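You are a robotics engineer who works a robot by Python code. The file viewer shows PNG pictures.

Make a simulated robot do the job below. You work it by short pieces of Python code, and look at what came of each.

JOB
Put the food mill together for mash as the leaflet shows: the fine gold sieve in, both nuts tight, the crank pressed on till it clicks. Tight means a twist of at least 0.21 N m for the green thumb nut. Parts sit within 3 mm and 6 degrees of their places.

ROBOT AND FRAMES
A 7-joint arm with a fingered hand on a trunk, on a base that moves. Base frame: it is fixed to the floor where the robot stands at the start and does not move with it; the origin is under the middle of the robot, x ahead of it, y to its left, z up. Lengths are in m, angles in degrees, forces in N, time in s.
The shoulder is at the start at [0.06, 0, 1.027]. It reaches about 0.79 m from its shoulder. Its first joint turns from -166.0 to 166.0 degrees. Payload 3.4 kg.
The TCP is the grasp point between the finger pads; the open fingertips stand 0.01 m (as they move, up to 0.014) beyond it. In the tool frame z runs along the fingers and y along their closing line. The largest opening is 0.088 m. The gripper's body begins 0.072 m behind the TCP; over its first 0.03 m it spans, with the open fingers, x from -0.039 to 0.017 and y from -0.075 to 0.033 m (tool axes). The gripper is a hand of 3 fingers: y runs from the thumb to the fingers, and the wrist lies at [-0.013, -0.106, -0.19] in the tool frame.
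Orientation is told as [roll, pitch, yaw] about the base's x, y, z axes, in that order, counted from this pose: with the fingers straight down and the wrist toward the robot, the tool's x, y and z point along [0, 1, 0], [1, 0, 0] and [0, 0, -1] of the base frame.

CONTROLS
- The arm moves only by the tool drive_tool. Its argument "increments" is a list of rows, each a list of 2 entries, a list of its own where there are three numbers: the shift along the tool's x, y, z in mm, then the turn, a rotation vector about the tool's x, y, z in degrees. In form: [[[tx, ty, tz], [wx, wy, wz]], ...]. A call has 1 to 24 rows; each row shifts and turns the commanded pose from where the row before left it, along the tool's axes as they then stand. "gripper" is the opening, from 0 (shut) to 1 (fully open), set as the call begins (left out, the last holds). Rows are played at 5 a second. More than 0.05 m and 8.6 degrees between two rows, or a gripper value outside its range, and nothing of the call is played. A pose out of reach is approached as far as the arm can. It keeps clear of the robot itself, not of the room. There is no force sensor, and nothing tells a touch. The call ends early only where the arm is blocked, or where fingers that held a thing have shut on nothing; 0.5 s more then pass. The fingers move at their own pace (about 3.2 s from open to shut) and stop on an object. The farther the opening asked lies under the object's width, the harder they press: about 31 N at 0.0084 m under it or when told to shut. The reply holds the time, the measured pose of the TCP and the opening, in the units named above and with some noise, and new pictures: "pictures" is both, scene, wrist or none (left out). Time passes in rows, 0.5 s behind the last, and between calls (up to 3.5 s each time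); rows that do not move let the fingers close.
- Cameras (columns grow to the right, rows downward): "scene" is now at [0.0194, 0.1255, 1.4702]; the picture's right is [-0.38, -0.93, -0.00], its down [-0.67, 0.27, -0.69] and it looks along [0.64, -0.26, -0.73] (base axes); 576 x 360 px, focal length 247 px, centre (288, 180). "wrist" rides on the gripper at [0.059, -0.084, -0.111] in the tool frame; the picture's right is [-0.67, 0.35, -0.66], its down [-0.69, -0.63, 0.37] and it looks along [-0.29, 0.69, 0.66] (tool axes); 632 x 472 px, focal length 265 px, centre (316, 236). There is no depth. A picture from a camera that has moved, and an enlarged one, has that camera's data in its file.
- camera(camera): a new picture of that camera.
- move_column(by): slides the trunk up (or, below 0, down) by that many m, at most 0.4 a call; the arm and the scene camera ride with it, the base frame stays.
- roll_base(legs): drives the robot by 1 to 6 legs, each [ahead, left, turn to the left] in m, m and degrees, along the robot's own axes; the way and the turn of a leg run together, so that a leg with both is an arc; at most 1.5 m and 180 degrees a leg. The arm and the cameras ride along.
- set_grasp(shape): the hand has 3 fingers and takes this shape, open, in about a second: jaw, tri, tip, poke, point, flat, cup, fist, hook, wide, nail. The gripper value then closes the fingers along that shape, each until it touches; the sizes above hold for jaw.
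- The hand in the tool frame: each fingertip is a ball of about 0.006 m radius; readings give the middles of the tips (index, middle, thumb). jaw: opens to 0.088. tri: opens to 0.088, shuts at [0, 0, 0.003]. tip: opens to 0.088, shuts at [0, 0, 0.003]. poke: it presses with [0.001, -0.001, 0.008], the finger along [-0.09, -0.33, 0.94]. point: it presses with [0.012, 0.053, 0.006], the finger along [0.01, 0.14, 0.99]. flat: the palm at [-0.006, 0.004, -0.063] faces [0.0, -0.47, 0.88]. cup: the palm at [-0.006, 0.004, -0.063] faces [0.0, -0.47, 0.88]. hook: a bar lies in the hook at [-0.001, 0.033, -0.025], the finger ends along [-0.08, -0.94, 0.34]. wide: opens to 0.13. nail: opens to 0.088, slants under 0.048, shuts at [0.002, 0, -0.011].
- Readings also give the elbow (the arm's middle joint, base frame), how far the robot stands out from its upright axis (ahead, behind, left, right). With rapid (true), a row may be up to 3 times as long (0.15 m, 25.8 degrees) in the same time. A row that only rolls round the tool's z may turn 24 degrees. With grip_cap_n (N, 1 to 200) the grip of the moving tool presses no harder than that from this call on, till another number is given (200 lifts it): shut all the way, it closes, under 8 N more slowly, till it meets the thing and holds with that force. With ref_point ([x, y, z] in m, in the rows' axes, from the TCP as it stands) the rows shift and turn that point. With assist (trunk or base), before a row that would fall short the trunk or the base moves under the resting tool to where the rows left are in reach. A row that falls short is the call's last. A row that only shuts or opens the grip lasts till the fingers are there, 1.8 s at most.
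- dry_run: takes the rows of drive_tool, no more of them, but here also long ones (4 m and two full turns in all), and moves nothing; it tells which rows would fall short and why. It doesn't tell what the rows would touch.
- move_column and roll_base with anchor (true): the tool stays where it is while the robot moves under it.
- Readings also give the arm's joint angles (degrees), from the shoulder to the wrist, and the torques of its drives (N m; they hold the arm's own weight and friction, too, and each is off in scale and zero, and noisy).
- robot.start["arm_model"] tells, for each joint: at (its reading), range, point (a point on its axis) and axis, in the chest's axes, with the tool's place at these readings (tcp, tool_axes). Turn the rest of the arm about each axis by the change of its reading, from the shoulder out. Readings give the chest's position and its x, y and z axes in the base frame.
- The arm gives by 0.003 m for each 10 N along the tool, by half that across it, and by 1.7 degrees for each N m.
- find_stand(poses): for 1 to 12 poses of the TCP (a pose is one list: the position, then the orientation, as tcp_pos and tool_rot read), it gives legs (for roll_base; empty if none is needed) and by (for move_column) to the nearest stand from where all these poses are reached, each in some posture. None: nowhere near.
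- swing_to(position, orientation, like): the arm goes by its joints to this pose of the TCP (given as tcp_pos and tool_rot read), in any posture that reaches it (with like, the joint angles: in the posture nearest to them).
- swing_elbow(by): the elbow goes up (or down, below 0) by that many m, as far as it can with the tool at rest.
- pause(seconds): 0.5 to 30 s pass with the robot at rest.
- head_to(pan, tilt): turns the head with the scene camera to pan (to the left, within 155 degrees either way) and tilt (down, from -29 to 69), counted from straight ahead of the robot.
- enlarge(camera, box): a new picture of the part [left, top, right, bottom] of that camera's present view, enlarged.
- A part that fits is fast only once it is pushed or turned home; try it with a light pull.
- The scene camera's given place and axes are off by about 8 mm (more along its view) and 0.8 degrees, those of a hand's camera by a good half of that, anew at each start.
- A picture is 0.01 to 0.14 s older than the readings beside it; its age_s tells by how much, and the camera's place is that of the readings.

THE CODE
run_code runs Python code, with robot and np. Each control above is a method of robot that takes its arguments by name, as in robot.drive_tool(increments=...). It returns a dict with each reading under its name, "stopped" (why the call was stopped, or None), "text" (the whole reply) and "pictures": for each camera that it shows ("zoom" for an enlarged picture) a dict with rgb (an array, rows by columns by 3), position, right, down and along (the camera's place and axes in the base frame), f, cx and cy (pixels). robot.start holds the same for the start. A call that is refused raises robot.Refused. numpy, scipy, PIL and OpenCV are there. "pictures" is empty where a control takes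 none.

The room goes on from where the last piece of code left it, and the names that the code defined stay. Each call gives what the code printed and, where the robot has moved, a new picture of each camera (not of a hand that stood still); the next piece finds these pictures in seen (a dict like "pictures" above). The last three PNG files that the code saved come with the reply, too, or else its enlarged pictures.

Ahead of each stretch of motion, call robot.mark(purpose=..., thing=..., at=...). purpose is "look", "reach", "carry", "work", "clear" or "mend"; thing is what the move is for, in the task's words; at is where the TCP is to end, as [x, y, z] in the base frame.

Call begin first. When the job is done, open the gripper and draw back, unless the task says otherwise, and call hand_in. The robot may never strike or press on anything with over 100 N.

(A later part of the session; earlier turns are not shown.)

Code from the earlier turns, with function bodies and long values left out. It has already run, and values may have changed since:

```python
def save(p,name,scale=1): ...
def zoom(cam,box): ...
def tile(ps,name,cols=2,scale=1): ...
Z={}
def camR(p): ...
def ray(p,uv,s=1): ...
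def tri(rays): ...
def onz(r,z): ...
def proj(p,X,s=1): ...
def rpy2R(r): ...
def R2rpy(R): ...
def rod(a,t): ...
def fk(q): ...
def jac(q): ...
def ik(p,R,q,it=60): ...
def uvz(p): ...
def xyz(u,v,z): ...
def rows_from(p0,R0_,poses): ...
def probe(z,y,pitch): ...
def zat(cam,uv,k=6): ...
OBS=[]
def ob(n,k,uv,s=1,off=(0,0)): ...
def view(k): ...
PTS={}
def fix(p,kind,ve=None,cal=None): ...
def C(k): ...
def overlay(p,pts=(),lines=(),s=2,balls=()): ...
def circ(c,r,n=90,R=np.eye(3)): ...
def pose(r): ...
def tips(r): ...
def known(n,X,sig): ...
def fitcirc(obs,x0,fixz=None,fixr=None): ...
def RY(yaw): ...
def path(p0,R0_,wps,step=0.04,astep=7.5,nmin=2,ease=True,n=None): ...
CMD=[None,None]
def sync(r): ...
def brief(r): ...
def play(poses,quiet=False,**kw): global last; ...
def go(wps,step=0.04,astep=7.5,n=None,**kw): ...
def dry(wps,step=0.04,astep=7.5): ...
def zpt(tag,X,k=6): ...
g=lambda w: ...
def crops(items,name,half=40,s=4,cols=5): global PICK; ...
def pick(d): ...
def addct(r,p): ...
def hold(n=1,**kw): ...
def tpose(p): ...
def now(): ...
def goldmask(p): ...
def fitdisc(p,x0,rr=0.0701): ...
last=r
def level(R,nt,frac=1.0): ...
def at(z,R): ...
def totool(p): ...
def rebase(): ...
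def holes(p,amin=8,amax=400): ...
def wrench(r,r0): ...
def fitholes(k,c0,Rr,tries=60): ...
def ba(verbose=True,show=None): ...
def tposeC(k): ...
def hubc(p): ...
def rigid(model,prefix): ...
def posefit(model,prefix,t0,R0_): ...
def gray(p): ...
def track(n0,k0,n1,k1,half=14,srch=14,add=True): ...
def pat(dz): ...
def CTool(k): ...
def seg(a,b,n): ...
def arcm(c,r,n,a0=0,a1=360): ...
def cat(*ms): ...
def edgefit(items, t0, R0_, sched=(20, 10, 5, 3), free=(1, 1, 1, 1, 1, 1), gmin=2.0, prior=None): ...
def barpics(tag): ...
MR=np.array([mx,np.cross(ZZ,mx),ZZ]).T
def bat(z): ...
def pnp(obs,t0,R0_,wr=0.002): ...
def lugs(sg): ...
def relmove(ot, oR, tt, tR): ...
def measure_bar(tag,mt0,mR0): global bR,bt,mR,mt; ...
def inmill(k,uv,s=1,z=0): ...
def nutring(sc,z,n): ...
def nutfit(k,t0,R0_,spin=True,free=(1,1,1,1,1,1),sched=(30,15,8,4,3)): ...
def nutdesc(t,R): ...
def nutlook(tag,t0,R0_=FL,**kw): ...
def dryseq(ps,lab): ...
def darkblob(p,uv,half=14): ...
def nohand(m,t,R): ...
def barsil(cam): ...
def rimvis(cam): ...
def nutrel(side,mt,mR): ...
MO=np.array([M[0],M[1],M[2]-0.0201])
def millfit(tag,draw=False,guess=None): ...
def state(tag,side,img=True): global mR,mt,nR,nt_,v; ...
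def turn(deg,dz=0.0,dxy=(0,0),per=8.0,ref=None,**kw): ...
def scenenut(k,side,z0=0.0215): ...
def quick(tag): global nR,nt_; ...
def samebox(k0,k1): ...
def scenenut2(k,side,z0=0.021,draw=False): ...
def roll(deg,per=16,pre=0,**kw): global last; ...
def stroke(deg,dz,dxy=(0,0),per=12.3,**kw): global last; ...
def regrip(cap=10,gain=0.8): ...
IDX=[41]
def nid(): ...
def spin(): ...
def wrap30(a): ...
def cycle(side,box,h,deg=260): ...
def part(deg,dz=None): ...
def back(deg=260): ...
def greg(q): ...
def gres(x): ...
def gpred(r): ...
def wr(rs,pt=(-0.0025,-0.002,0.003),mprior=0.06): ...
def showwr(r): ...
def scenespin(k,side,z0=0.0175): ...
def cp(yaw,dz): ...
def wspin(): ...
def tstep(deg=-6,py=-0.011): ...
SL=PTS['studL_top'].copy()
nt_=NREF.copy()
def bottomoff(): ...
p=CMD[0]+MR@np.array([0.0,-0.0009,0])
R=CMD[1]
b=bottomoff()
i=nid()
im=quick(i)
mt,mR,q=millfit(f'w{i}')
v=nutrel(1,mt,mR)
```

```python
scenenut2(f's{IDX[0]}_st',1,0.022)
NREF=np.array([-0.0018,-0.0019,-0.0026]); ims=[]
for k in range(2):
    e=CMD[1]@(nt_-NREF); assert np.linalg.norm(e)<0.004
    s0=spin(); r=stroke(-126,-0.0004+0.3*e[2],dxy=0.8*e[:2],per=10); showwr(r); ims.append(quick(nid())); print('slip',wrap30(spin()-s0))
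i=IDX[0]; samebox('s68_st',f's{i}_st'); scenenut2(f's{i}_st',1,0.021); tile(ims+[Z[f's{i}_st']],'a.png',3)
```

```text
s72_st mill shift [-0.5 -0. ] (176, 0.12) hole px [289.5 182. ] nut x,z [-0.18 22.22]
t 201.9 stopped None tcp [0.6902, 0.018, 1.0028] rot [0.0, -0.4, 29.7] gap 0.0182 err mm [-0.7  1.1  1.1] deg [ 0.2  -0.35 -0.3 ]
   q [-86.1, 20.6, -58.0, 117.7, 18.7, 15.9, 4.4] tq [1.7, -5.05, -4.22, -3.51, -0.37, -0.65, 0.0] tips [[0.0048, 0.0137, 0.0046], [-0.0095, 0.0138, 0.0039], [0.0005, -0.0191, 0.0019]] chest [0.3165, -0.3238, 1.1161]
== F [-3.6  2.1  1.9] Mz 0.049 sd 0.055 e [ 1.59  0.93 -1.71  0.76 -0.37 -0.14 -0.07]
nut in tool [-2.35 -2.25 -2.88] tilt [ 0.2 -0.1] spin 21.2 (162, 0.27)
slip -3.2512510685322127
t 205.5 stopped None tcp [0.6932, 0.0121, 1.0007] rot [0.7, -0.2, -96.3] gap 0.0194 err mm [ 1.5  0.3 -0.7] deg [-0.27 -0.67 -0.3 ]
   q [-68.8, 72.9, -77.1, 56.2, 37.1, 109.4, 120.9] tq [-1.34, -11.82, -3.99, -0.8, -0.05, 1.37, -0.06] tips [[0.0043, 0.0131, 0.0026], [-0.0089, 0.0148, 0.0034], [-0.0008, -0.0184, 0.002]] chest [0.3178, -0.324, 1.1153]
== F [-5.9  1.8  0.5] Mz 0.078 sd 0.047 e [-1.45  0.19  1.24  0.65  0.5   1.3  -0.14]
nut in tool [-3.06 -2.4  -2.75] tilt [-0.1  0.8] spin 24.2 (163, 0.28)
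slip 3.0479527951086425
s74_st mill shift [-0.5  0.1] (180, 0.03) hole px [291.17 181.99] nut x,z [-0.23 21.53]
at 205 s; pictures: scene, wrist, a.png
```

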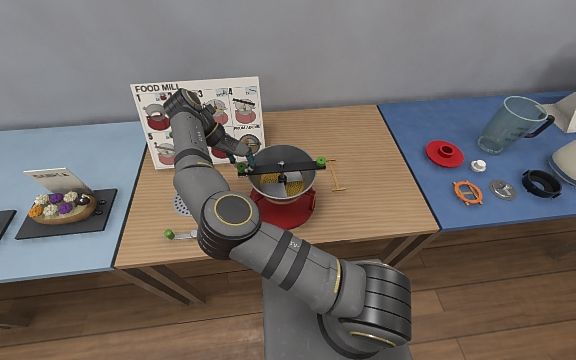

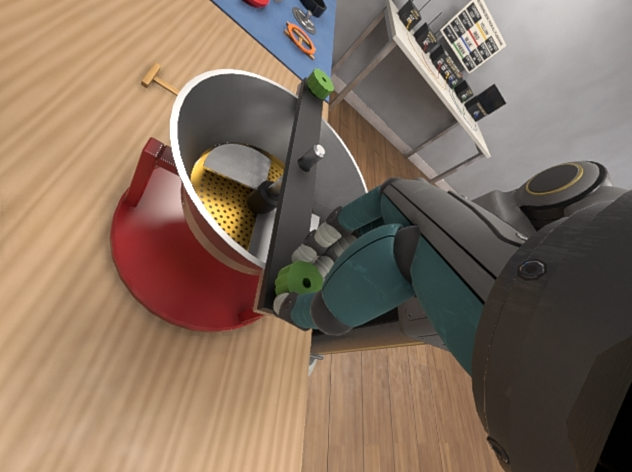

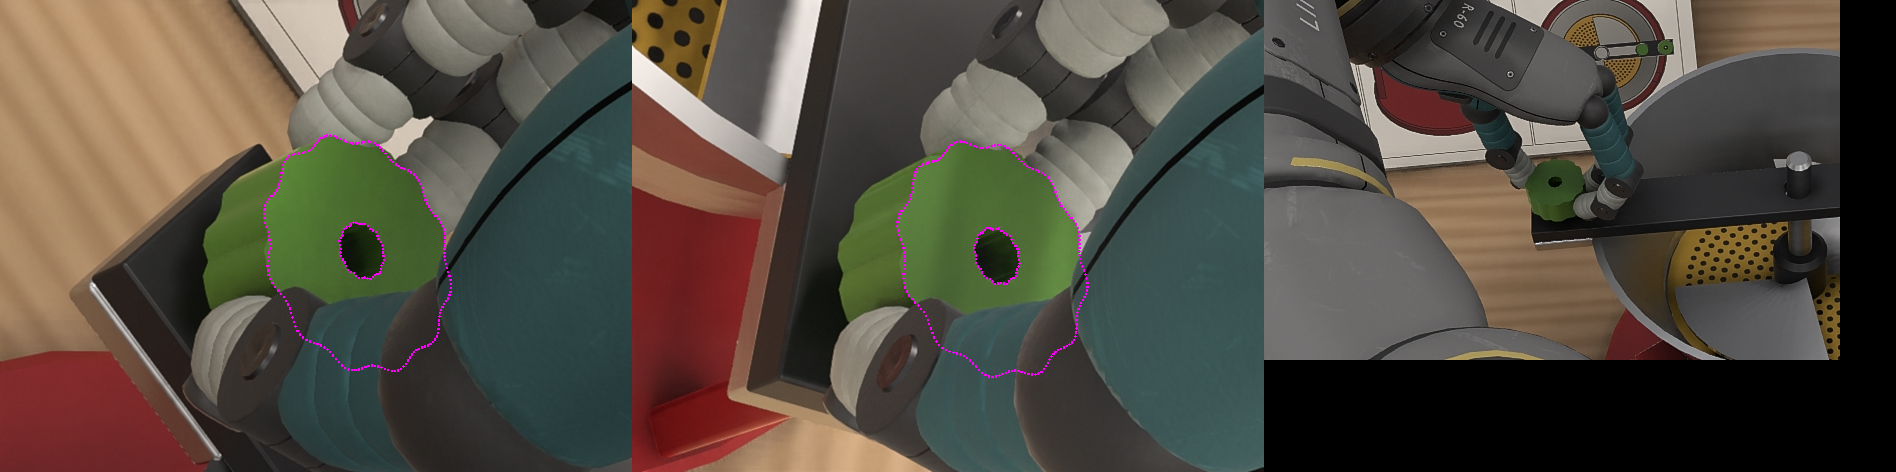

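```python
def cycle(side,box,h,deg=270):
    roll(deg,per=18,pre=2,gripper=g(0.039)); quick(nid())
    regrip(); s0=spin()
    r=stroke(-deg,-0.0007,per=12.5); w_=showwr(r); i=nid(); im=quick(i); samebox(box,f's{i}_st'); w=scenenut2(f's{i}_st',side,h-0.0007)
    print('== slip',round(wrap30(spin()-s0),1),'sank',round(1000*(h-w[2]),2)); return w[2],wrap30(spin()-s0),[im,Z[f's{i}_st']]
h=0.02153
for k in range(3):
    h1,sl,ims=cycle(1,'s68_st',h); dh=h-h1; h=h1
    if dh<0.0004 or abs(sl)>7: break
tile(ims,'a.png',2)
```

```text
t 210.8 stopped None tcp [0.6881, 0.0115, 1.0014] rot [0.2, 0.4, 173.9] gap 0.0369 err mm [ 0.  -0.8 -0. ] deg [-0.24 -0.38 -0.1 ]
   q [-24.3, 50.2, -3.2, 57.9, 26.7, 99.8, -139.2] tq [-0.25, -12.15, -0.37, -4.38, 0.18, 0.41, 0.02] tips [[0.005, 0.026, 0.0036], [-0.01, 0.0251, 0.0037], [0.0005, -0.0259, 0.0027]] chest [0.317, -0.3241, 1.115]
nut in tool [-2.01 -2.95 -2.52] tilt [-0.8 -0.1] spin 25.1 (179, 0.26)
t 212.4 stopped None tcp [0.6884, 0.0116, 1.0015] rot [0.2, 0.4, 173.7] gap 0.0194 err mm [-0.5 -0.8  0.1] deg [-0.24 -0.38 -0.3 ]
   q [-24.2, 50.4, -3.2, 57.6, 26.7, 99.9, -139.0] tq [-0.13, -13.13, -0.3, -4.27, 0.42, 0.26, 0.04] tips [[0.0063, 0.014, 0.0036], [-0.009, 0.0149, 0.0038], [0.0013, -0.0196, 0.0018]] chest [0.3171, -0.3243, 1.115]
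t 217.8 stopped None tcp [0.6935, 0.0115, 1.0012] rot [0.5, -0.5, -96.5] gap 0.0187 err mm [ 0.9 -0.4  0.5] deg [-0.55 -0.44 -0.5 ]
   q [-68.3, 73.0, -76.5, 55.7, 36.9, 109.6, 121.0] tq [0.58, -12.02, -5.52, -0.79, -0.77, 0.76, 0.05] tips [[0.0053, 0.0127, 0.0034], [-0.009, 0.0146, 0.0032], [-0.0002, -0.0186, 0.0031]] chest [0.3164, -0.3241, 1.1155]
== F [-1.6  2.6 -0.9] Mz 0.036 sd 0.047 e [ 0.47  0.02 -0.32  0.68 -0.22  0.66 -0.02]
nut in tool [-2.66 -2.77 -3.06] tilt [0.4 0.2] spin 29.0 (164, 0.27)
s76_st mill shift [-0.2  0.3] (179, 0.21) hole px [292.25 183.61] nut x,z [-0.14 20.69]
== slip 3.9 sank 0.84
t 223.1 stopped None tcp [0.6892, 0.0109, 1.0005] rot [-0.2, 0.3, 173.9] gap 0.0384 err mm [ 0.3 -1.5 -0.2] deg [ 0.17 -0.32 -0.1 ]
   q [-23.6, 50.5, -2.3, 57.7, 26.3, 99.5, -139.3] tq [-0.17, -12.08, -0.34, -4.38, 0.18, 0.4, 0.03] tips [[0.0048, 0.025, 0.0028], [-0.0086, 0.024, 0.0031], [-0.0004, -0.0264, 0.0031]] chest [0.3162, -0.3237, 1.1151]
nut in tool [-1.61 -1.79 -3.72] tilt [-0.4  0. ] spin 29.4 (188, 0.26)
t 224.7 stopped None tcp [0.6882, 0.012, 1.0011] rot [-0.1, 0.5, 173.6] gap 0.0206 err mm [-0.6 -0.2 -0.5] deg [ 0.05 -0.51 -0.4 ]
   q [-23.6, 50.3, -2.3, 57.7, 26.3, 99.6, -139.0] tq [-0.32, -13.15, -0.09, -3.97, 0.47, 0.39, 0.04] tips [[0.0068, 0.0143, 0.0021], [-0.0087, 0.0162, 0.0032], [0.0, -0.0173, 0.0024]] chest [0.3163, -0.3238, 1.1151]
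t 229.9 stopped None tcp [0.6935, 0.0124, 1.001] rot [0.9, -0.2, -96.1] gap 0.0198 err mm [1.  0.7 0.1] deg [-0.29 -0.87 -0.1 ]
   q [-68.7, 72.1, -75.5, 56.3, 35.6, 108.9, 121.3] tq [1.28, -12.91, -6.53, -1.38, -1.35, 0.67, 0.2] tips [[0.0058, 0.0144, 0.0031], [-0.0087, 0.0162, 0.0032], [-0.0002, -0.0188, 0.003]] chest [0.3172, -0.3222, 1.1155]
== F [ 0.   2.9 -3.9] Mz 0.107 sd 0.047 e [ 1.17 -0.93 -1.34  0.2  -0.79  0.57  0.12]
nut in tool [-2.15 -2.26 -1.96] tilt [0.2 1.1] spin 2.7 (169, 0.29)
s78_st mill shift [-0.6  0.1] (180, 0.02) hole px [292.65 183.85] nut x,z [-0.12 20.05]
== slip 3.3 sank 0.64
t 235.4 stopped None tcp [0.6894, 0.014, 1.0006] rot [0.2, 0.4, 173.5] gap 0.0385 err mm [ 0.6  1.8 -0.3] deg [-0.24 -0.38 -0.5 ]
   q [-22.7, 50.8, -0.3, 57.1, 24.9, 99.5, -137.9] tq [0.1, -12.94, -0.55, -3.94, 0.3, 0.27, 0.1] tips [[0.0056, 0.025, 0.0027], [-0.0091, 0.0247, 0.0032], [-0.0002, -0.0266, 0.0029]] chest [0.3169, -0.3249, 1.1156]
nut in tool [-1.03 -1.87 -2.81] tilt [-0.4 -0.1] spin 3.3 (196, 0.27)
t 237.5 stopped None tcp [0.6899, 0.0115, 1.0013] rot [0.2, 0.4, 173.4] gap 0.02 err mm [ 1.2 -0.1  0.3] deg [-0.24 -0.38 -0.6 ]
   q [-22.6, 50.5, -0.4, 57.5, 25.0, 99.4, -138.0] tq [-0.41, -12.29, 0.1, -4.32, 0.53, 0.33, 0.04] tips [[0.0036, 0.0136, 0.0044], [-0.0089, 0.0166, 0.0032], [0.0008, -0.0191, 0.0035]] chest [0.3171, -0.325, 1.1155]
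t 242.7 stopped None tcp [0.6942, 0.0124, 1.0028] rot [0.7, -0.3, -96.2] gap 0.0202 err mm [1.8 1.3 2.5] deg [-0.37 -0.66 -0.2 ]
   q [-68.1, 70.9, -73.0, 56.2, 33.6, 108.3, 122.5] tq [1.17, -12.77, -6.2, -1.21, -1.35, 1.03, 0.15] tips [[0.004, 0.014, 0.0028], [-0.0092, 0.0155, 0.0028], [-0.0002, -0.0187, 0.0027]] chest [0.3167, -0.3229, 1.1157]
== F [-1.3  4.1 -3.8] Mz 0.089 sd 0.047 e [ 1.06 -0.79 -1.1   0.53 -0.79  0.93  0.07]
nut in tool [-2.68 -2.43 -1.88] tilt [-0.   0.2] spin 4.9 (166, 0.34)
s80_st mill shift [-0.6  0.1] (177, 0.02) hole px [293.18 185.12] nut x,z [-0.21 19.37]
== slip 1.6 sank 0.68
at 243 s; pictures: scene, wrist, a.png
```

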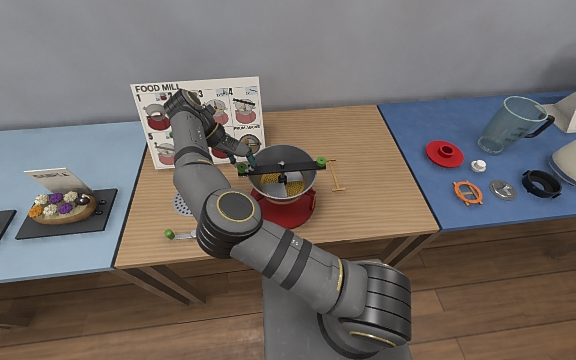

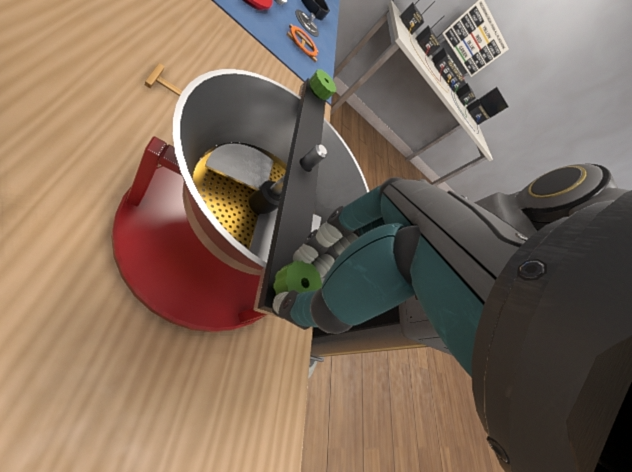

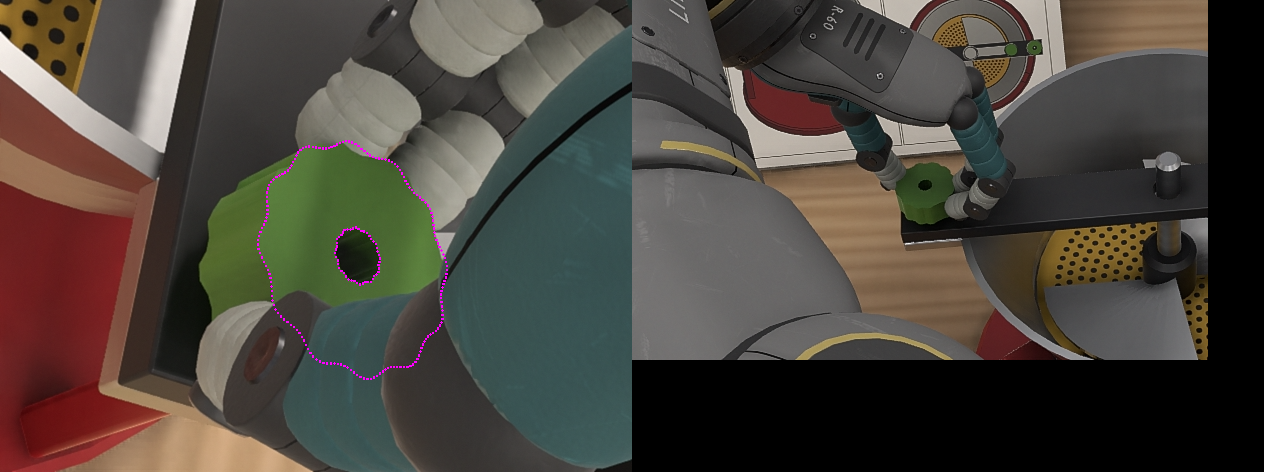

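```python
for k in('s12_mill','s14_mill','s17_mill'):
    p=C(k); st,sR,q=edgefit([(p,rimvis(MR.T@(p['position']-MO)))],MO,MR,sched=(6,4,2),free=(1,1,0,0,0,0)); out=[]
    for n,side in(('studL_top',1),('studR_top',-1)):
        uv=[o[2] for o in OBS if o[0]==n and o[1]==k][0]; S_=st+MR@np.array([side*0.114,0,0.008]); o,d=ray(p,uv); X=o+d*((S_-o)@MR[:,1])/(d@MR[:,1]); out.append(round(1000*(X-S_)[2],2))
    print(k,out)
h,sl,ims=cycle(1,'s68_st',h)
tile(ims,'a.png',2)
```

```text
s12_mill [np.float64(12.68), np.float64(12.7)]
s14_mill [np.float64(12.98), np.float64(13.11)]
s17_mill [np.float64(12.95), np.float64(12.96)]
t 247.9 stopped None tcp [0.6892, 0.012, 1.001] rot [-0.2, 0.2, 173.6] gap 0.0393 err mm [0.5 0.4 0.7] deg [ 0.18 -0.22 -0.4 ]
   q [-21.4, 50.5, 1.7, 57.5, 23.9, 99.1, -137.8] tq [0.23, -12.83, -0.02, -3.96, 0.3, 0.26, 0.01] tips [[0.0041, 0.0244, 0.0037], [-0.009, 0.0269, 0.0024], [-0.0004, -0.0259, 0.0027]] chest [0.3156, -0.3236, 1.1168]
nut in tool [-1.68 -1.28 -2.1 ] tilt [-0.4 -0.1] spin 5.3 (194, 0.27)
t 250.1 stopped None tcp [0.6887, 0.0116, 0.999] rot [-0.1, 0.2, 173.4] gap 0.0208 err mm [ 0.5  0.  -0.9] deg [ 0.08 -0.21 -0.6 ]
   q [-21.4, 50.4, 1.7, 57.8, 23.9, 98.8, -137.7] tq [0.25, -12.71, -0.18, -4.52, 0.32, 0.15, 0.02] tips [[0.0057, 0.0137, 0.0042], [-0.0087, 0.0156, 0.0036], [0.0001, -0.0193, 0.0023]] chest [0.3155, -0.3237, 1.1168]
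t 255.5 stopped None tcp [0.6931, 0.0118, 0.9999] rot [0.9, -0.5, -96.8] gap 0.0195 err mm [1.2 0.7 0.7] deg [-0.6  -0.84 -0.8 ]
   q [-68.1, 71.2, -73.1, 56.3, 33.8, 108.4, 122.9] tq [0.94, -12.42, -5.45, -1.39, -0.95, 1.04, 0.1] tips [[0.0063, 0.0118, 0.0029], [-0.0088, 0.0146, 0.0028], [-0.0014, -0.0197, 0.0016]] chest [0.316, -0.323, 1.115]
== F [-2.1  3.3 -2.2] Mz 0.097 sd 0.047 e [ 0.83 -0.43 -0.34  0.33 -0.39  0.94  0.02]
nut in tool [-2.39 -3.05 -2.01] tilt [0.2 1. ] spin 10.3 (172, 0.26)
s82_st mill shift [-0.5 -0.1] (178, 0.02) hole px [293.51 186.9 ] nut x,z [-0.17 18.63]
== slip 5.0 sank 0.74
at 256 s; pictures: scene, wrist, a.png
```

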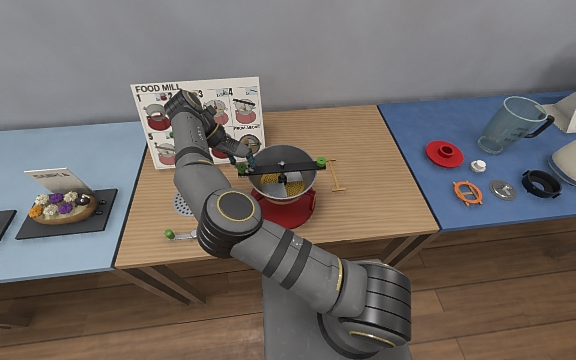

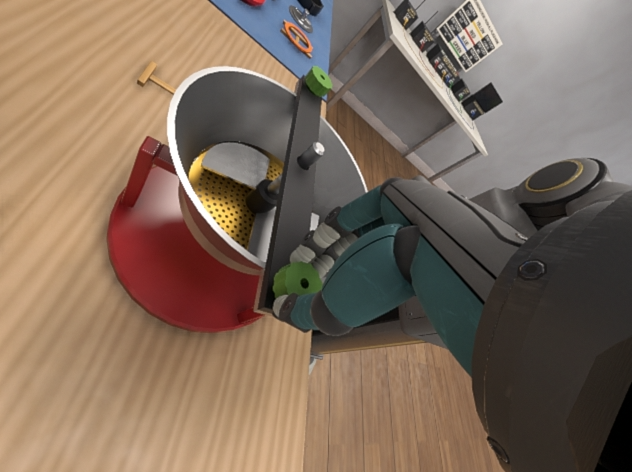

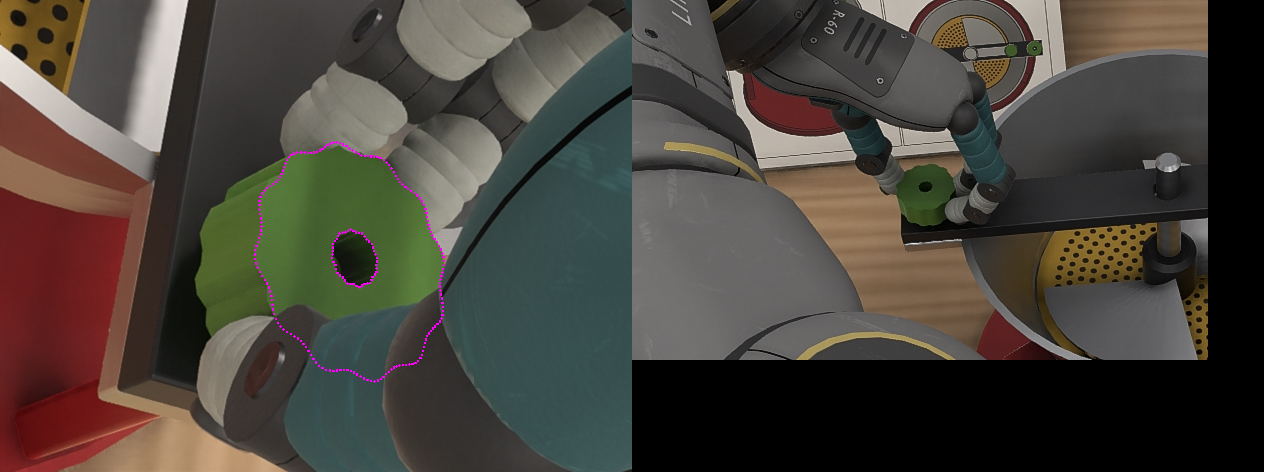

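```python
def back(deg=270,cap=10):
    roll(deg,per=18,pre=2,gripper=g(0.039)); quick(nid()); regrip(cap=cap)
back(); ims=[]; s00=spin()
for dg in(-170,-100):
    sl,sk,im=part(dg); ims.append(im); w=showwr(last)
    if abs(wrap30(spin()-s00))>7 or abs(sk-2)>3 or w[5]>0.17: break
i=nid(); samebox('s68_st',f's{i}_st'); scenenut2(f's{i}_st',1,0.018); tile(ims+[Z[f's{i}_st']],'a.png',3)
```

```text
t 260.9 stopped None tcp [0.688, 0.0116, 0.9992] rot [-0.2, 0.3, 173.8] gap 0.0366 err mm [-0.2  0.  -0. ] deg [ 0.17 -0.32 -0.2 ]
   q [-19.8, 50.2, 4.7, 58.3, 21.8, 98.3, -137.2] tq [0.04, -12.06, 0.19, -4.39, 0.2, 0.39, 0.04] tips [[0.0041, 0.0246, 0.0039], [-0.0095, 0.0246, 0.0031], [-0.0004, -0.0256, 0.0036]] chest [0.3158, -0.3244, 1.1151]
nut in tool [-3.02 -2.52 -2.35] tilt [-0.3 -0.4] spin 9.8 (168, 0.29)
t 262.1 stopped None tcp [0.6885, 0.0109, 0.9987] rot [-0.2, 0.2, 173.4] gap 0.0228 err mm [-0.3 -1.6 -0.3] deg [ 0.18 -0.22 -0.6 ]
   q [-19.8, 50.4, 4.7, 58.0, 21.9, 98.3, -136.9] tq [0.57, -12.93, -0.18, -5.05, 0.35, 0.38, 0.03] tips [[0.0051, 0.014, 0.0044], [-0.0092, 0.0172, 0.003], [-0.0003, -0.0191, 0.0016]] chest [0.3158, -0.3244, 1.115]
t 265.9 stopped None tcp [0.6922, 0.0184, 0.9992] rot [-0.2, -0.7, 3.8] gap 0.0184 err mm [-0.5  2.4  0.7] deg [-0.15 -0.71 -0.2 ]
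   q [-98.3, 36.4, -69.8, 112.0, 10.8, 28.0, 43.6] tq [2.1, -6.36, -7.26, -3.23, -0.74, -0.13, 0.01] tips [[0.0058, 0.0134, 0.004], [-0.009, 0.0151, 0.0028], [-0.0013, -0.0187, 0.0026]] chest [0.3161, -0.3228, 1.1152]
nut in tool [-2.86 -2.27 -2.01] tilt [ 0.5 -0.1] spin 17.5 (172, 0.26)
== slip 7.6 tip skew 0.3 J7 0.01
== F [-5.1  1.  -4.6] Mz 0.096 sd 0.05 e [ 1.99  0.3  -2.98  0.5  -0.58  0.31 -0.06]
s85_st mill shift [-0.6 -0.2] (189, 0.04) hole px [299.77 184.7 ] nut x,z [-2.67 18.65]
at 266 s; pictures: scene, wrist, a.png
```

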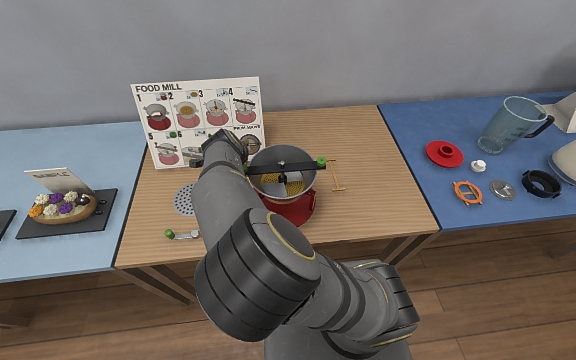

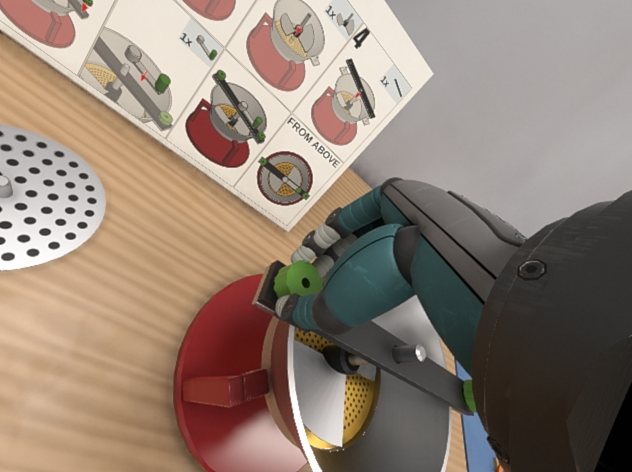

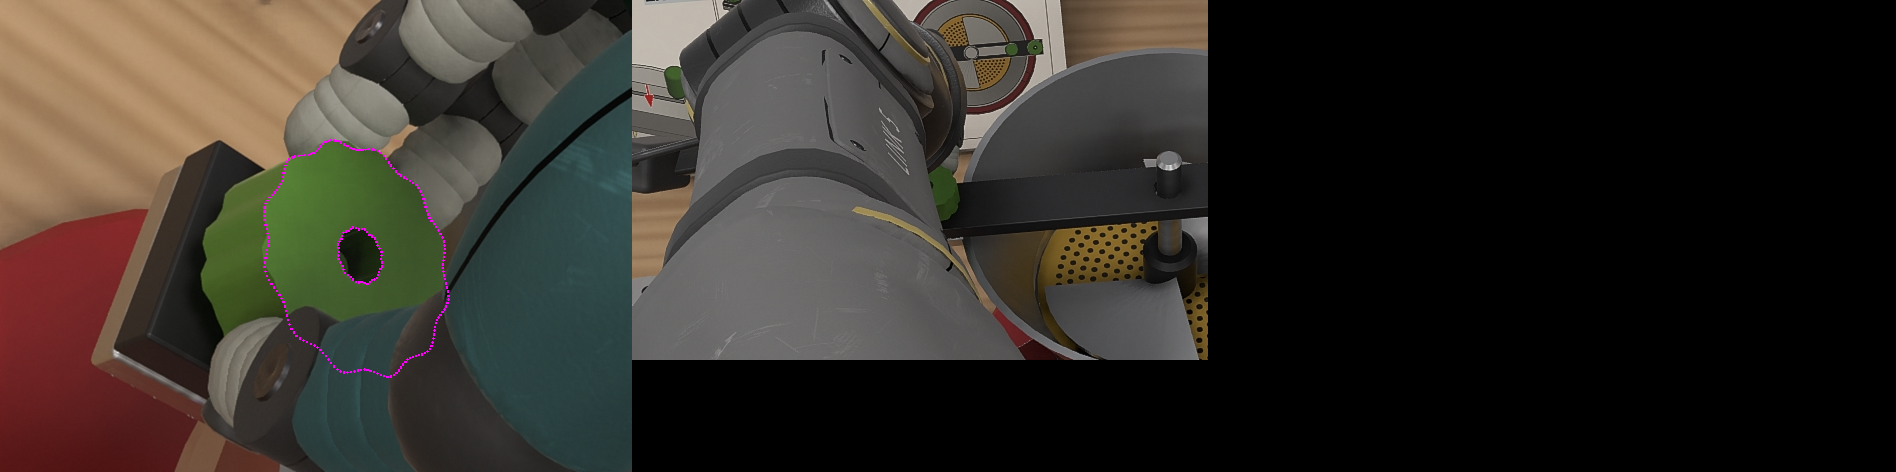

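```python
ims=[]
for dg in(-25,-35,-40):
    e=CMD[1]@(nt_-NREF); s0=spin()
    r=turn(dg,dz=0.6*e[2],dxy=0.7*e[:2],per=7.5,ref=NREF*[1,1,0]); w=showwr(r); ims.append(quick(nid())); t=np.array(r['fingertips']); sk=1000*(t[2,0]-t[:2,0].mean()); lag=(spin()-s00+5)%30-5
    print('== lag',round(lag,1),'skew',round(sk,1))
    if lag>10 or w[5]>0.17 or sk<-1.2: break
i=nid(); samebox('s68_st',f's{i}_st'); scenenut2(f's{i}_st',1,0.018); tile(ims+[Z[f's{i}_st']],'a.png',2)
```

```text
t 267.3 stopped None tcp [0.6935, 0.0186, 0.9998] rot [0.5, -0.5, -20.8] gap 0.0176 err mm [0.4 4.3 1.6] deg [ 0.29 -0.65  0.2 ]
   q [-97.9, 50.9, -74.2, 101.5, 17.4, 47.3, 63.6] tq [2.33, -7.57, -7.46, -1.25, -1.2, 0.8, 0.05] tips [[0.0053, 0.0124, 0.0038], [-0.0087, 0.0168, 0.0029], [-0.0006, -0.019, 0.0031]] chest [0.3158, -0.3223, 1.116]
== F [-6.5  1.2 -3.2] Mz 0.221 sd 0.048 e [ 2.22  0.55 -1.92  1.7  -0.86  1.17 -0.03]
nut in tool [-3.63 -2.35 -2.14] tilt [0.6 0.2] spin 26.5 (164, 0.3)
== lag 16.7 skew 1.1
s87_st mill shift [-0.5 -0.1] (187, 0.06) hole px [294.66 186.96] nut x,z [-0.13 18.16]
at 267 s; pictures: scene, wrist, a.png
```

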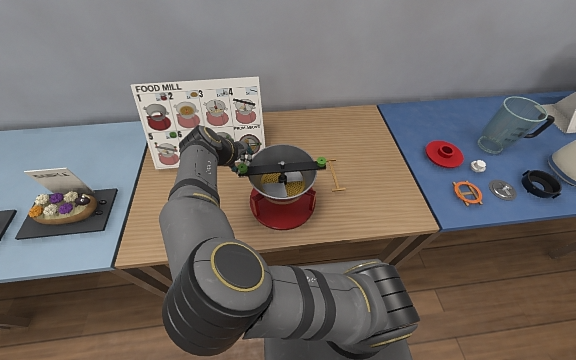

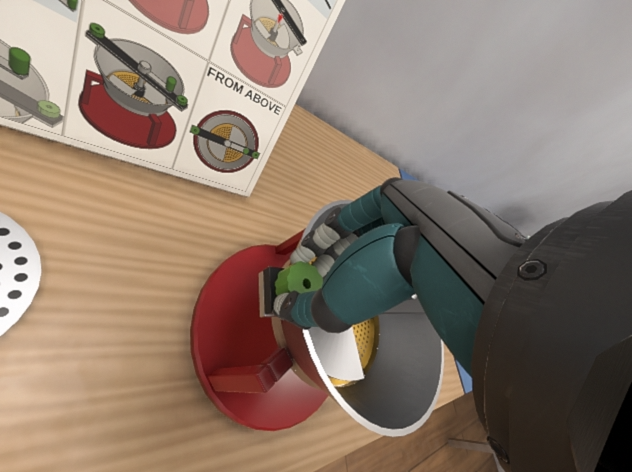

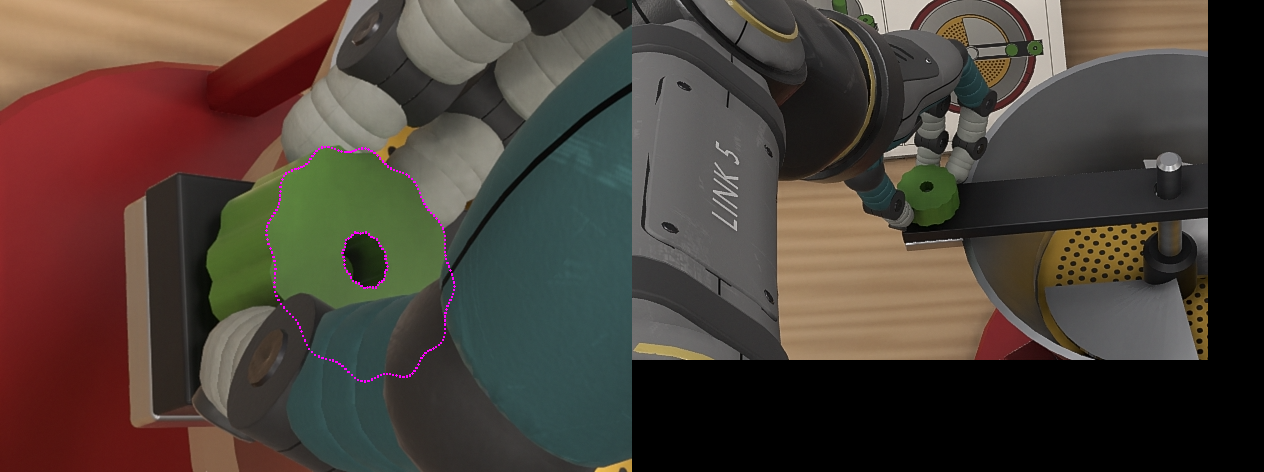

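```python
NREF=np.array([-0.0008,-0.0018,-0.0035])
p=CMD[0]+[0,0,-0.001]
r=play([(p,CMD[1])]*2,gripper=g(0.033)); showwr(r); ims=[quick(nid())]; print('world',wspin())
r=regrip(cap=16,gain=0.9); showwr(r); ims.append(quick(nid())); print('world',wspin())
if abs(nt_[0]-NREF[0])<0.0013:
    for dg,py in((-8,-0.006),(-7,-0.011),(-6,-0.011)):
        w,im,dx=tstep(dg,py); ims.append(im)
        if w[5]>0.36 or dx<-0.006 or dx>0.002: break
tile(ims,'a.png',3)
```

```text
t 268.3 stopped None tcp [0.6935, 0.0142, 0.998] rot [0.3, -0.2, -21.6] gap 0.0353 err mm [ 0.4 -0.1  0.8] deg [ 0.21 -0.3  -0.6 ]
   q [-97.7, 51.1, -74.1, 101.6, 17.6, 47.8, 63.8] tq [0.53, -7.5, -5.07, -3.12, -0.22, -0.18, 0.04] tips [[0.0048, 0.0238, 0.0033], [-0.0086, 0.0219, 0.0034], [0.0007, -0.0262, 0.0023]] chest [0.3165, -0.3236, 1.115]
== F [-0.1  0.   1.5] Mz -0.008 sd 0.048 e [ 0.42  0.63  0.47 -0.13  0.11  0.14 -0.03]
nut in tool [ 0.78 -3.19 -3.87] tilt [0.3 0.1] spin 28.5 (207, 0.27)
world 6.863523661087353
t 270.0 stopped None tcp [0.6909, 0.0156, 0.9977] rot [0.3, -0.2, -21.7] gap 0.0195 err mm [-1.6 -0.5  0.2] deg [ 0.21 -0.3  -0.7 ]
   q [-97.7, 51.2, -74.1, 101.2, 17.7, 48.2, 64.0] tq [0.87, -8.16, -5.67, -2.0, -0.51, -0.18, -0.04] tips [[0.0055, 0.0144, 0.0035], [-0.0102, 0.0164, 0.0029], [0.0004, -0.0174, 0.002]] chest [0.3164, -0.3233, 1.1151]
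== F [-1.2  1.2  1. ] Mz -0.099 sd 0.048 e [ 0.76 -0.   -0.12  0.95 -0.17  0.14 -0.11]
nut in tool [-1.1  -0.92 -2.99] tilt [-0. -0.] spin 28.6 (175, 0.27)
world 6.943331266640364
t 270.8 stopped None tcp [0.6914, 0.0155, 0.9974] rot [0.2, -0.3, -29.4] gap 0.0195 err mm [-0.8  0.2 -0.1] deg [ 0.03 -0.36 -0.4 ]
   q [-95.9, 54.5, -74.4, 97.2, 18.7, 54.6, 70.2] tq [1.94, -7.39, -6.06, -1.3, -0.77, 0.37, 0.06] tips [[0.0055, 0.0133, 0.0029], [-0.0102, 0.0164, 0.0029], [-0.0024, -0.0179, 0.0025]] chest [0.316, -0.323, 1.1146]
== F [-3.   2.3  1.6] Mz 0.118 sd 0.047 e [ 1.83  1.25 -0.31  1.44 -0.37  0.67 -0.01]
nut in tool [-1.33 -1.11 -3.28] tilt [-0.1 -0.2] spin 6.1 (181, 0.26)
world 6.7 thumb x - nut x -1.1
t 271.8 stopped None tcp [0.6931, 0.016, 0.9984] rot [0.4, -0.3, -36.4] gap 0.0192 err mm [1.5 1.9 0.9] deg [ 0.15 -0.48 -0.4 ]
   q [-94.2, 57.1, -74.5, 93.7, 19.6, 60.3, 75.8] tq [2.15, -7.87, -6.11, -0.09, -1.11, 0.87, 0.02] tips [[0.0074, 0.014, 0.0031], [-0.0089, 0.0151, 0.0043], [-0.0029, -0.0185, 0.0019]] chest [0.3161, -0.3227, 1.1145]
== F [-5.3  3.   1.3] Mz 0.142 sd 0.047 e [ 2.04  1.15 -0.24  2.45 -0.66  1.14 -0.05]
nut in tool [-1.22 -1.02 -3.11] tilt [-0.   0.4] spin 13.1 (186, 0.27)
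world 6.7 thumb x - nut x -1.7
t 272.7 stopped None tcp [0.6934, 0.0159, 0.9982] rot [0.3, -0.1, -41.9] gap 0.02 err mm [2.5 2.7 0.7] deg [ 0.16 -0.27  0.1 ]
   q [-92.2, 58.8, -74.4, 90.3, 20.4, 65.2, 80.0] tq [1.48, -8.19, -5.46, 0.19, -0.96, 1.45, 0.02] tips [[0.006, 0.0145, 0.0035], [-0.0096, 0.0161, 0.0028], [-0.0016, -0.0185, 0.0022]] chest [0.3159, -0.3232, 1.1156]
== F [-7.3  1.7  1.2] Mz 0.238 sd 0.047 e [ 1.37  1.16  0.45  2.62 -0.47  1.71 -0.05]
nut in tool [-1.55 -1.08 -3.14] tilt [-0.4  0.2] spin 12.8 (186, 0.28)
world 0.9 thumb x - nut x -0.1
at 273 s; pictures: scene, wrist, a.png
```

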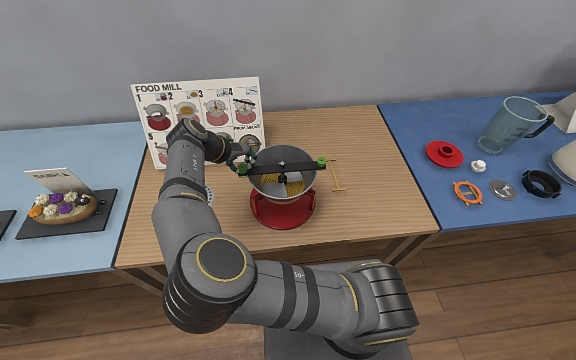

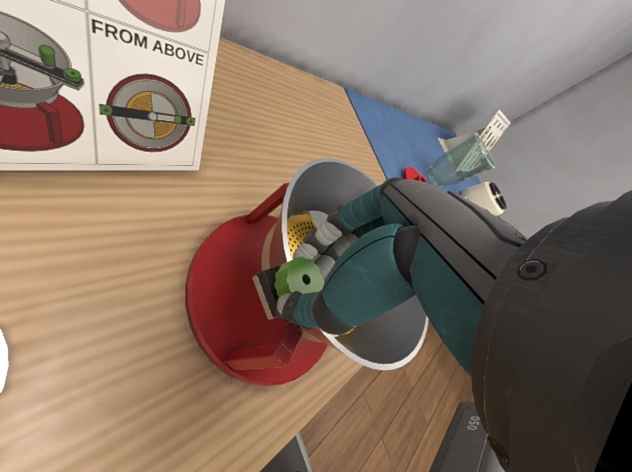

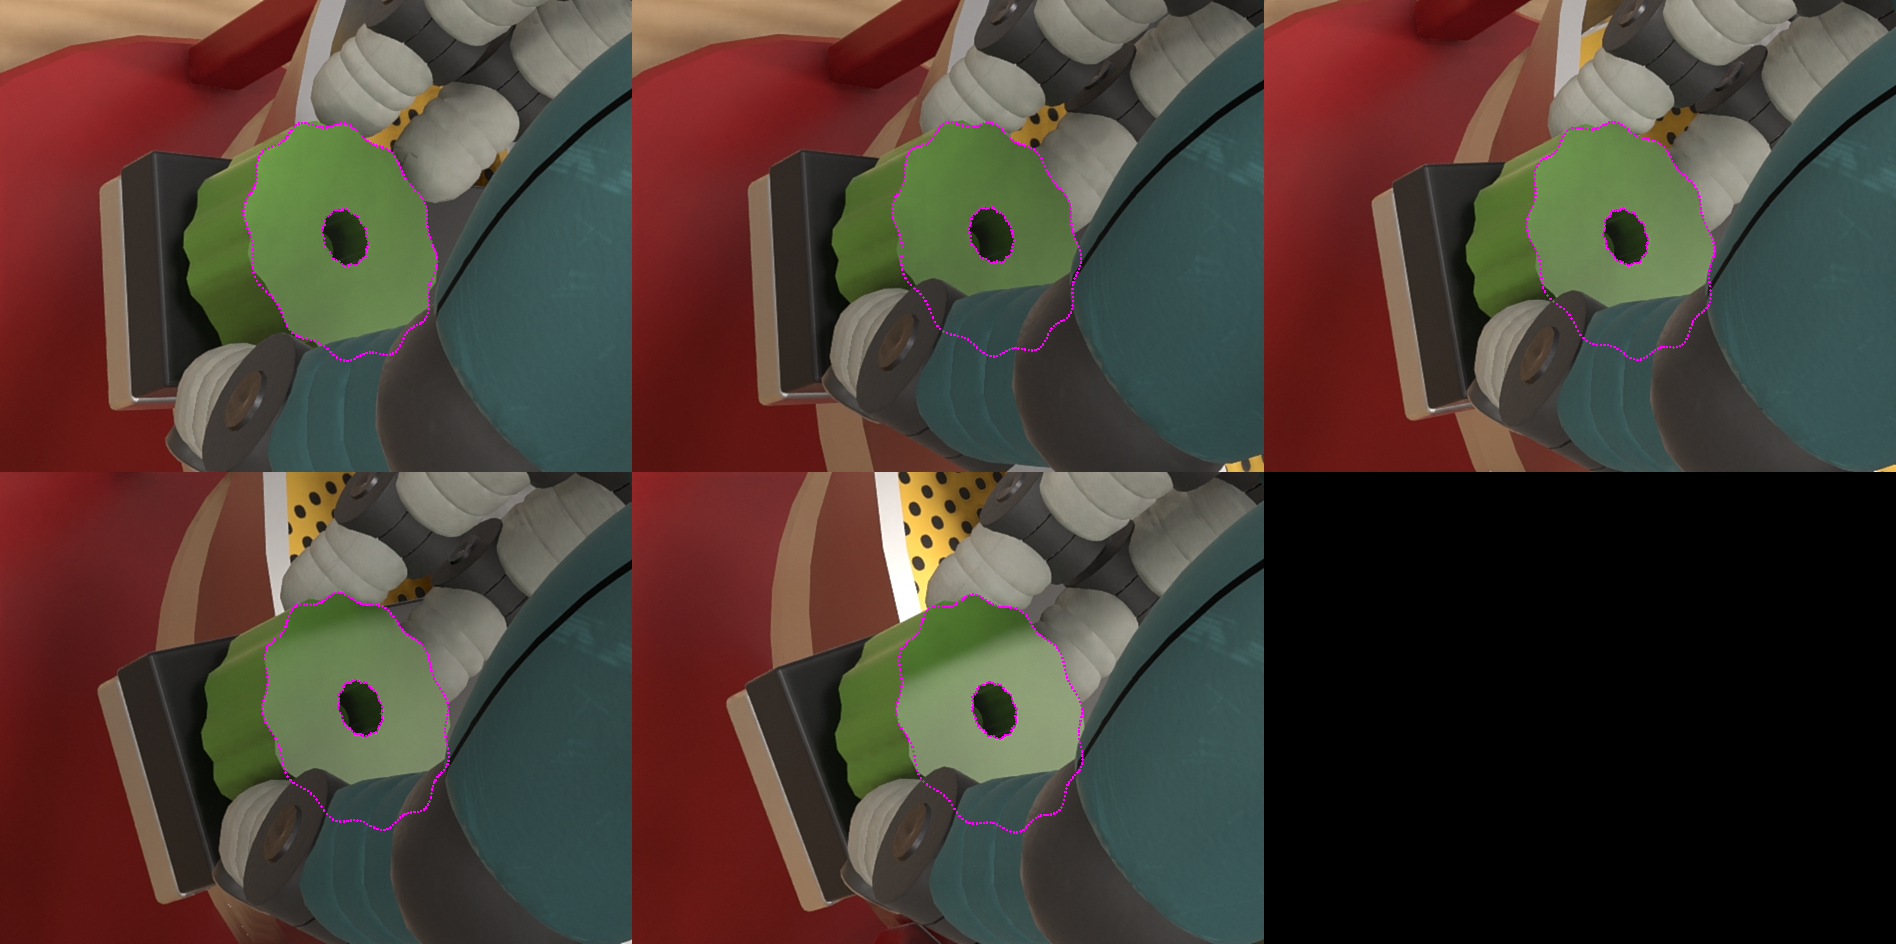

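```python
ims=[]
for dg,py in((-8,-0.008),(-8,-0.006),(-7,-0.006)):
    w,im,dx=tstep(dg,py); ims.append(im)
    if w[5]>0.38 or dx<-0.006 or dx>0.0018: break
i=IDX[0]; samebox('s68_st',f's{i}_st'); scenenut2(f's{i}_st',1,0.018); scenespin(f's{i}_st',1)
tile(ims,'a.png',3)
```

```text
t 273.5 stopped None tcp [0.6927, 0.0154, 0.9976] rot [0.3, 0.1, -49.8] gap 0.02 err mm [2.5 3.1 0.1] deg [ 0.27 -0.17  0.2 ]
   q [-89.5, 60.8, -74.2, 86.1, 21.5, 71.7, 85.8] tq [1.75, -8.11, -5.16, 1.1, -1.06, 1.96, 0.05] tips [[0.006, 0.0145, 0.0035], [-0.0088, 0.0153, 0.0028], [-0.0016, -0.0185, 0.0022]] chest [0.3161, -0.3229, 1.1156]
== F [-9.   3.2  2. ] Mz 0.34 sd 0.047 e [ 1.64  1.64  0.76  3.38 -0.54  2.19 -0.02]
nut in tool [-0.65 -1.37 -3.28] tilt [-0.1  0.5] spin 13.7 (184, 0.27)
world 23.9 thumb x - nut x -1.0
t 274.5 stopped None tcp [0.6899, 0.0117, 0.9978] rot [0.3, -0.3, -58.1] gap 0.02 err mm [ 0.3 -0.   0.3] deg [-0.1  -0.41 -0.1 ]
   q [-86.7, 63.0, -74.0, 81.6, 22.6, 78.4, 92.2] tq [1.11, -8.72, -6.08, -0.11, -0.85, 0.66, 0.18] tips [[0.0046, 0.0153, 0.0037], [-0.0087, 0.0127, 0.0019], [-0.0001, -0.0185, 0.0025]] chest [0.3174, -0.324, 1.1157]
== F [-2.8  2.9  1.7] Mz 0.234 sd 0.047 e [ 1.    1.44 -0.17  2.07 -0.29  0.79  0.11]
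nut in tool [ 2.49 -2.24 -3.58] tilt [0.2 0.3] spin 17.9 (191, 0.27)
world 19.8 thumb x - nut x -2.6
t 275.3 stopped None tcp [0.6895, 0.0117, 0.9978] rot [0.2, -0.3, -65.0] gap 0.0199 err mm [0.5 0.4 0.3] deg [-0.19 -0.31  0.  ]
   q [-83.7, 64.4, -73.6, 77.3, 23.8, 84.2, 97.4] tq [1.88, -9.24, -5.64, -0.62, -0.9, 0.66, 0.2] tips [[0.0046, 0.0153, 0.0037], [-0.0105, 0.014, 0.0023], [-0.0015, -0.0183, 0.003]] chest [0.3177, -0.3238, 1.1156]
== F [-2.1  3.5  2.1] Mz 0.248 sd 0.046 e [ 1.77  1.27  0.18  1.5  -0.32  0.75  0.13]
nut in tool [-10.21   2.9    4.83] tilt [-5.7 -6.5] spin 26.1 (82, 0.73)
world 21.1 thumb x - nut x 8.7
s95_st mill shift [-0.4 -0.1] (177, 0.04) hole px [293.98 186.64] nut x,z [-0.11 18.13]
s95_st world spin 20.5 (175, 0.18)
at 275 s; pictures: scene, wrist, a.png
```

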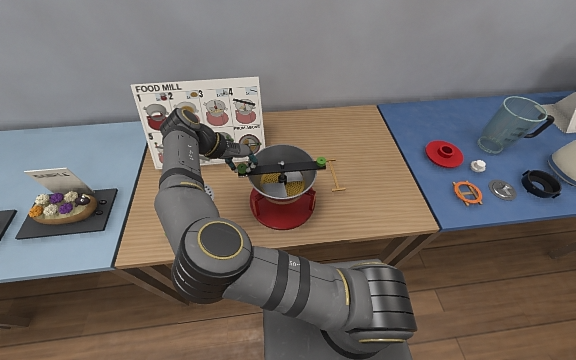

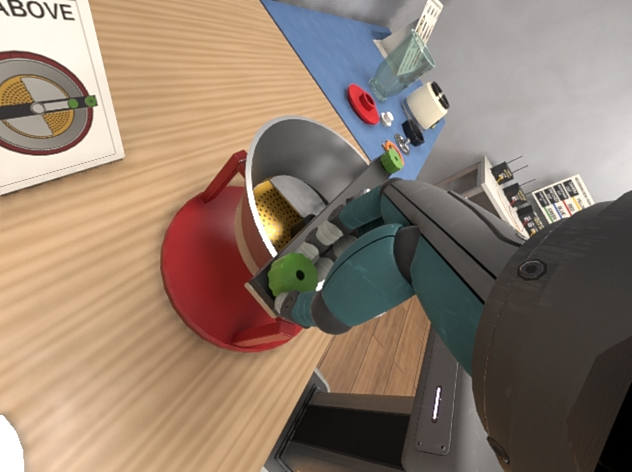

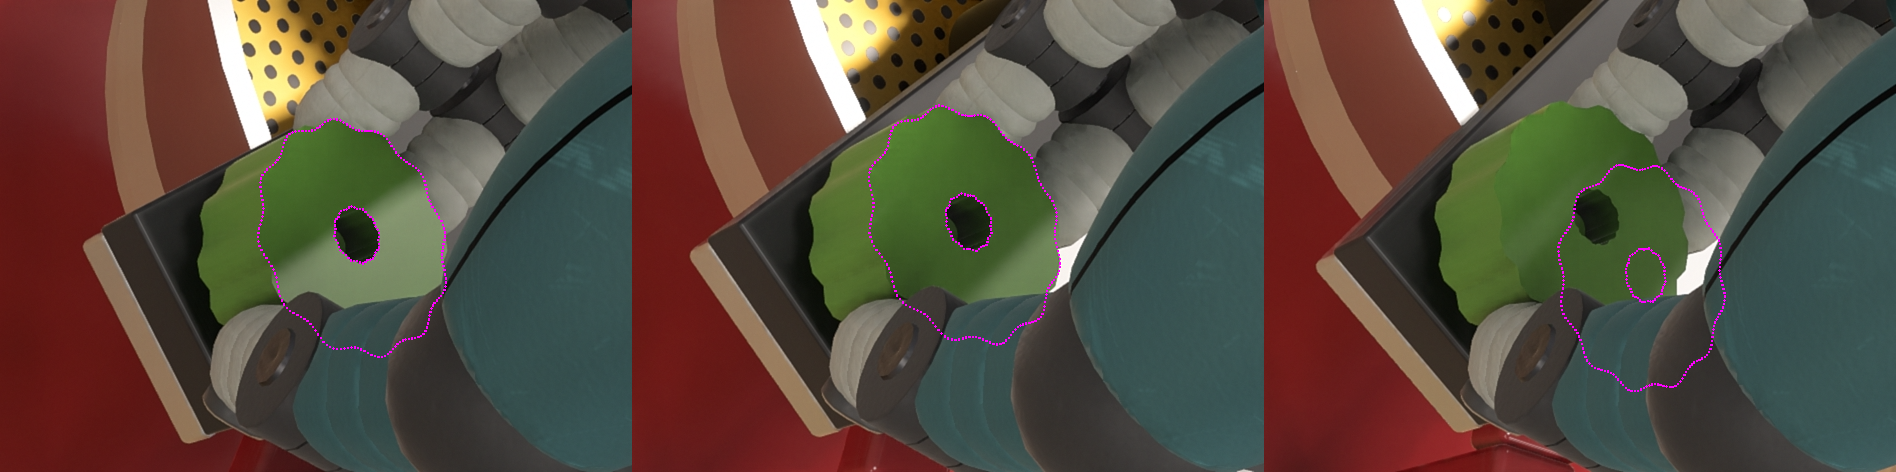

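```python
OBS[:]=[o for o in OBS if not(o[0]=='nut1' and o[1]=='w65_n')]
p=C('w65_n'); ob('nut1','w65_n',darkblob(p,(322,242),45))
ob('hub','w65_hub',(462,280),1.3); ob('coarsepin','w65_pin',(1274-821,267),1.3)
ba(show=['hub','nut1'])
HB=PTS['hub'].copy(); p=C('w65_hub')
print('top flat',fitcirc([('w65_hub',1.3,(0,0),[(295,250),(420,159),(630,305),(500,401),(370,358),(570,208)])],[*HB,0.012],fixz=HB[2]))
print('chamfer',fitcirc([('w65_hub',1.3,(0,0),[(257,265),(651,325),(500,435),(340,383)])],[*HB,0.014],fixz=HB[2]-0.002))
for dz in(0.019,0.020,0.021,0.022): print(dz,[np.linalg.norm(onz(ray(p,uv,1.3),HB[2]-dz)[:2]-HB[:2]).round(4) for uv in[(460,527),(330,490),(570,490)]])
for z in(0.803,0.805,0.807):
    print(z,[np.round(1000*uvz(onz(ray(C(k),uv,2),z)-HB)[:2],1) for k,uv in[('w65_cr',(235,340)),('w65_cr',(452,643)),('s1_left',(265,560)),('s1_left',(444,543)),('w_left',(220,368)),('w_left',(467,528))]])
print([np.round(1000*uvz(onz(ray(C(k),uv,2),0.805)-HB)[:2],1) for k,uv in[('s1_left',(203,616)),('s1_left',(466,593)),('s_left',(432,664)),('s_left',(671,540))]])
KN,e=tri([ray(C('s1_left'),(179,532),2),ray(C('s_left'),(412,546),2),ray(C('w_left'),(132,205),2)]); print(1000*uvz(KN-HB),e)
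```

```text
hub         [0.5454 0.1531 0.8209] uv [0.5665 0.0067] sd [0.6 0.6 0.8]
nut1        [0.6105 0.0644 0.8172] uv [ 0.6064 -0.0958] sd [0.6 0.5 0.7]
cal [ 4.8 13.1 -8.3] [ 0.79  0.11 -0.54] sd [0.9 0.8 0.9] [0.06 0.06 0.06]
cal [ 5.2  3.2 -6.5] [-0.35 -0.35 -0.28] sd [0.3 0.3 0.5] [0.08 0.08 0.07]
cost 55.1 rms mm 0.24 worst [('studL_top', 'w_mill', 0.9), ('studR_base', 's_mill', 0.7), ('studR_base', 's1_mill', 0.6), ('pad_c', 's1_pad', 0.6)]
ve {'w0': ([0.1, -0.2, -0.7], [-0.0, 0.02, -0.06]), 'w11': ([-0.5, 0.7, 0.1], [-0.01, -0.02, -0.03]), 'w12': ([-0.2, -1.2, 0.6], [-0.03, -0.08, 0.09]), 'w13': ([-0.2, 0.6, -0.5], [0.28, 0.04, -0.13]), 'w14': ([-0.9, -0.4, -0.2], [-0.02, -0.05, 0.02]), 'w2': ([0.3, 0.2, -1.0], [-0.01, 0.02, -0.02]), 'w27': ([-0.8, -0.2, -0.4], [-0.0, -0.04, 0.04]), 'w28': ([0.1, 0.5, 0.7], [-0.01, 0.01, -0.03]), 'w65': ([0.2, -0.8, 0.8], [0.0, -0.04, 0.01])}
top flat (array([0.5461, 0.1532, 0.8209, 0.0109]), np.float64(0.19))
chamfer (array([0.546 , 0.1532, 0.8189, 0.0129]), np.float64(0.15))
0.019 [np.float64(0.0132), np.float64(0.0126), np.float64(0.0132)]
0.02 [np.float64(0.0127), np.float64(0.0121), np.float64(0.013)]
0.021 [np.float64(0.0123), np.float64(0.0117), np.float64(0.0128)]
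0.022 [np.float64(0.0119), np.float64(0.0112), np.float64(0.0127)]
0.803 [array([ 8.7, 69.2]), array([ 8.7, 21.5]), array([ 8.1, 66.2]), array([ 8.6, 19.3]), array([10.1, 66.4]), array([10.2, 19.9])]
0.805 [array([ 7.8, 67.6]), array([ 7.9, 20.4]), array([ 7.2, 65.3]), array([ 7.6, 18.6]), array([ 8.5, 65.2]), array([ 8.5, 19. ])]
0.807 [array([ 7. , 65.9]), array([ 7. , 19.3]), array([ 6.2, 64.4]), array([ 6.6, 17.8]), array([ 6.9, 64. ]), array([ 6.9, 18. ])]
[array([-7.4, 78.8]), array([-7.5, 10.9]), array([-7.3, 79.9]), array([-7.8, 12. ])]
[-1.1636 71.692  22.9516] [0.8, 0.4, 0.6]
at 275 s; pictures: none, as the robot has not moved
```

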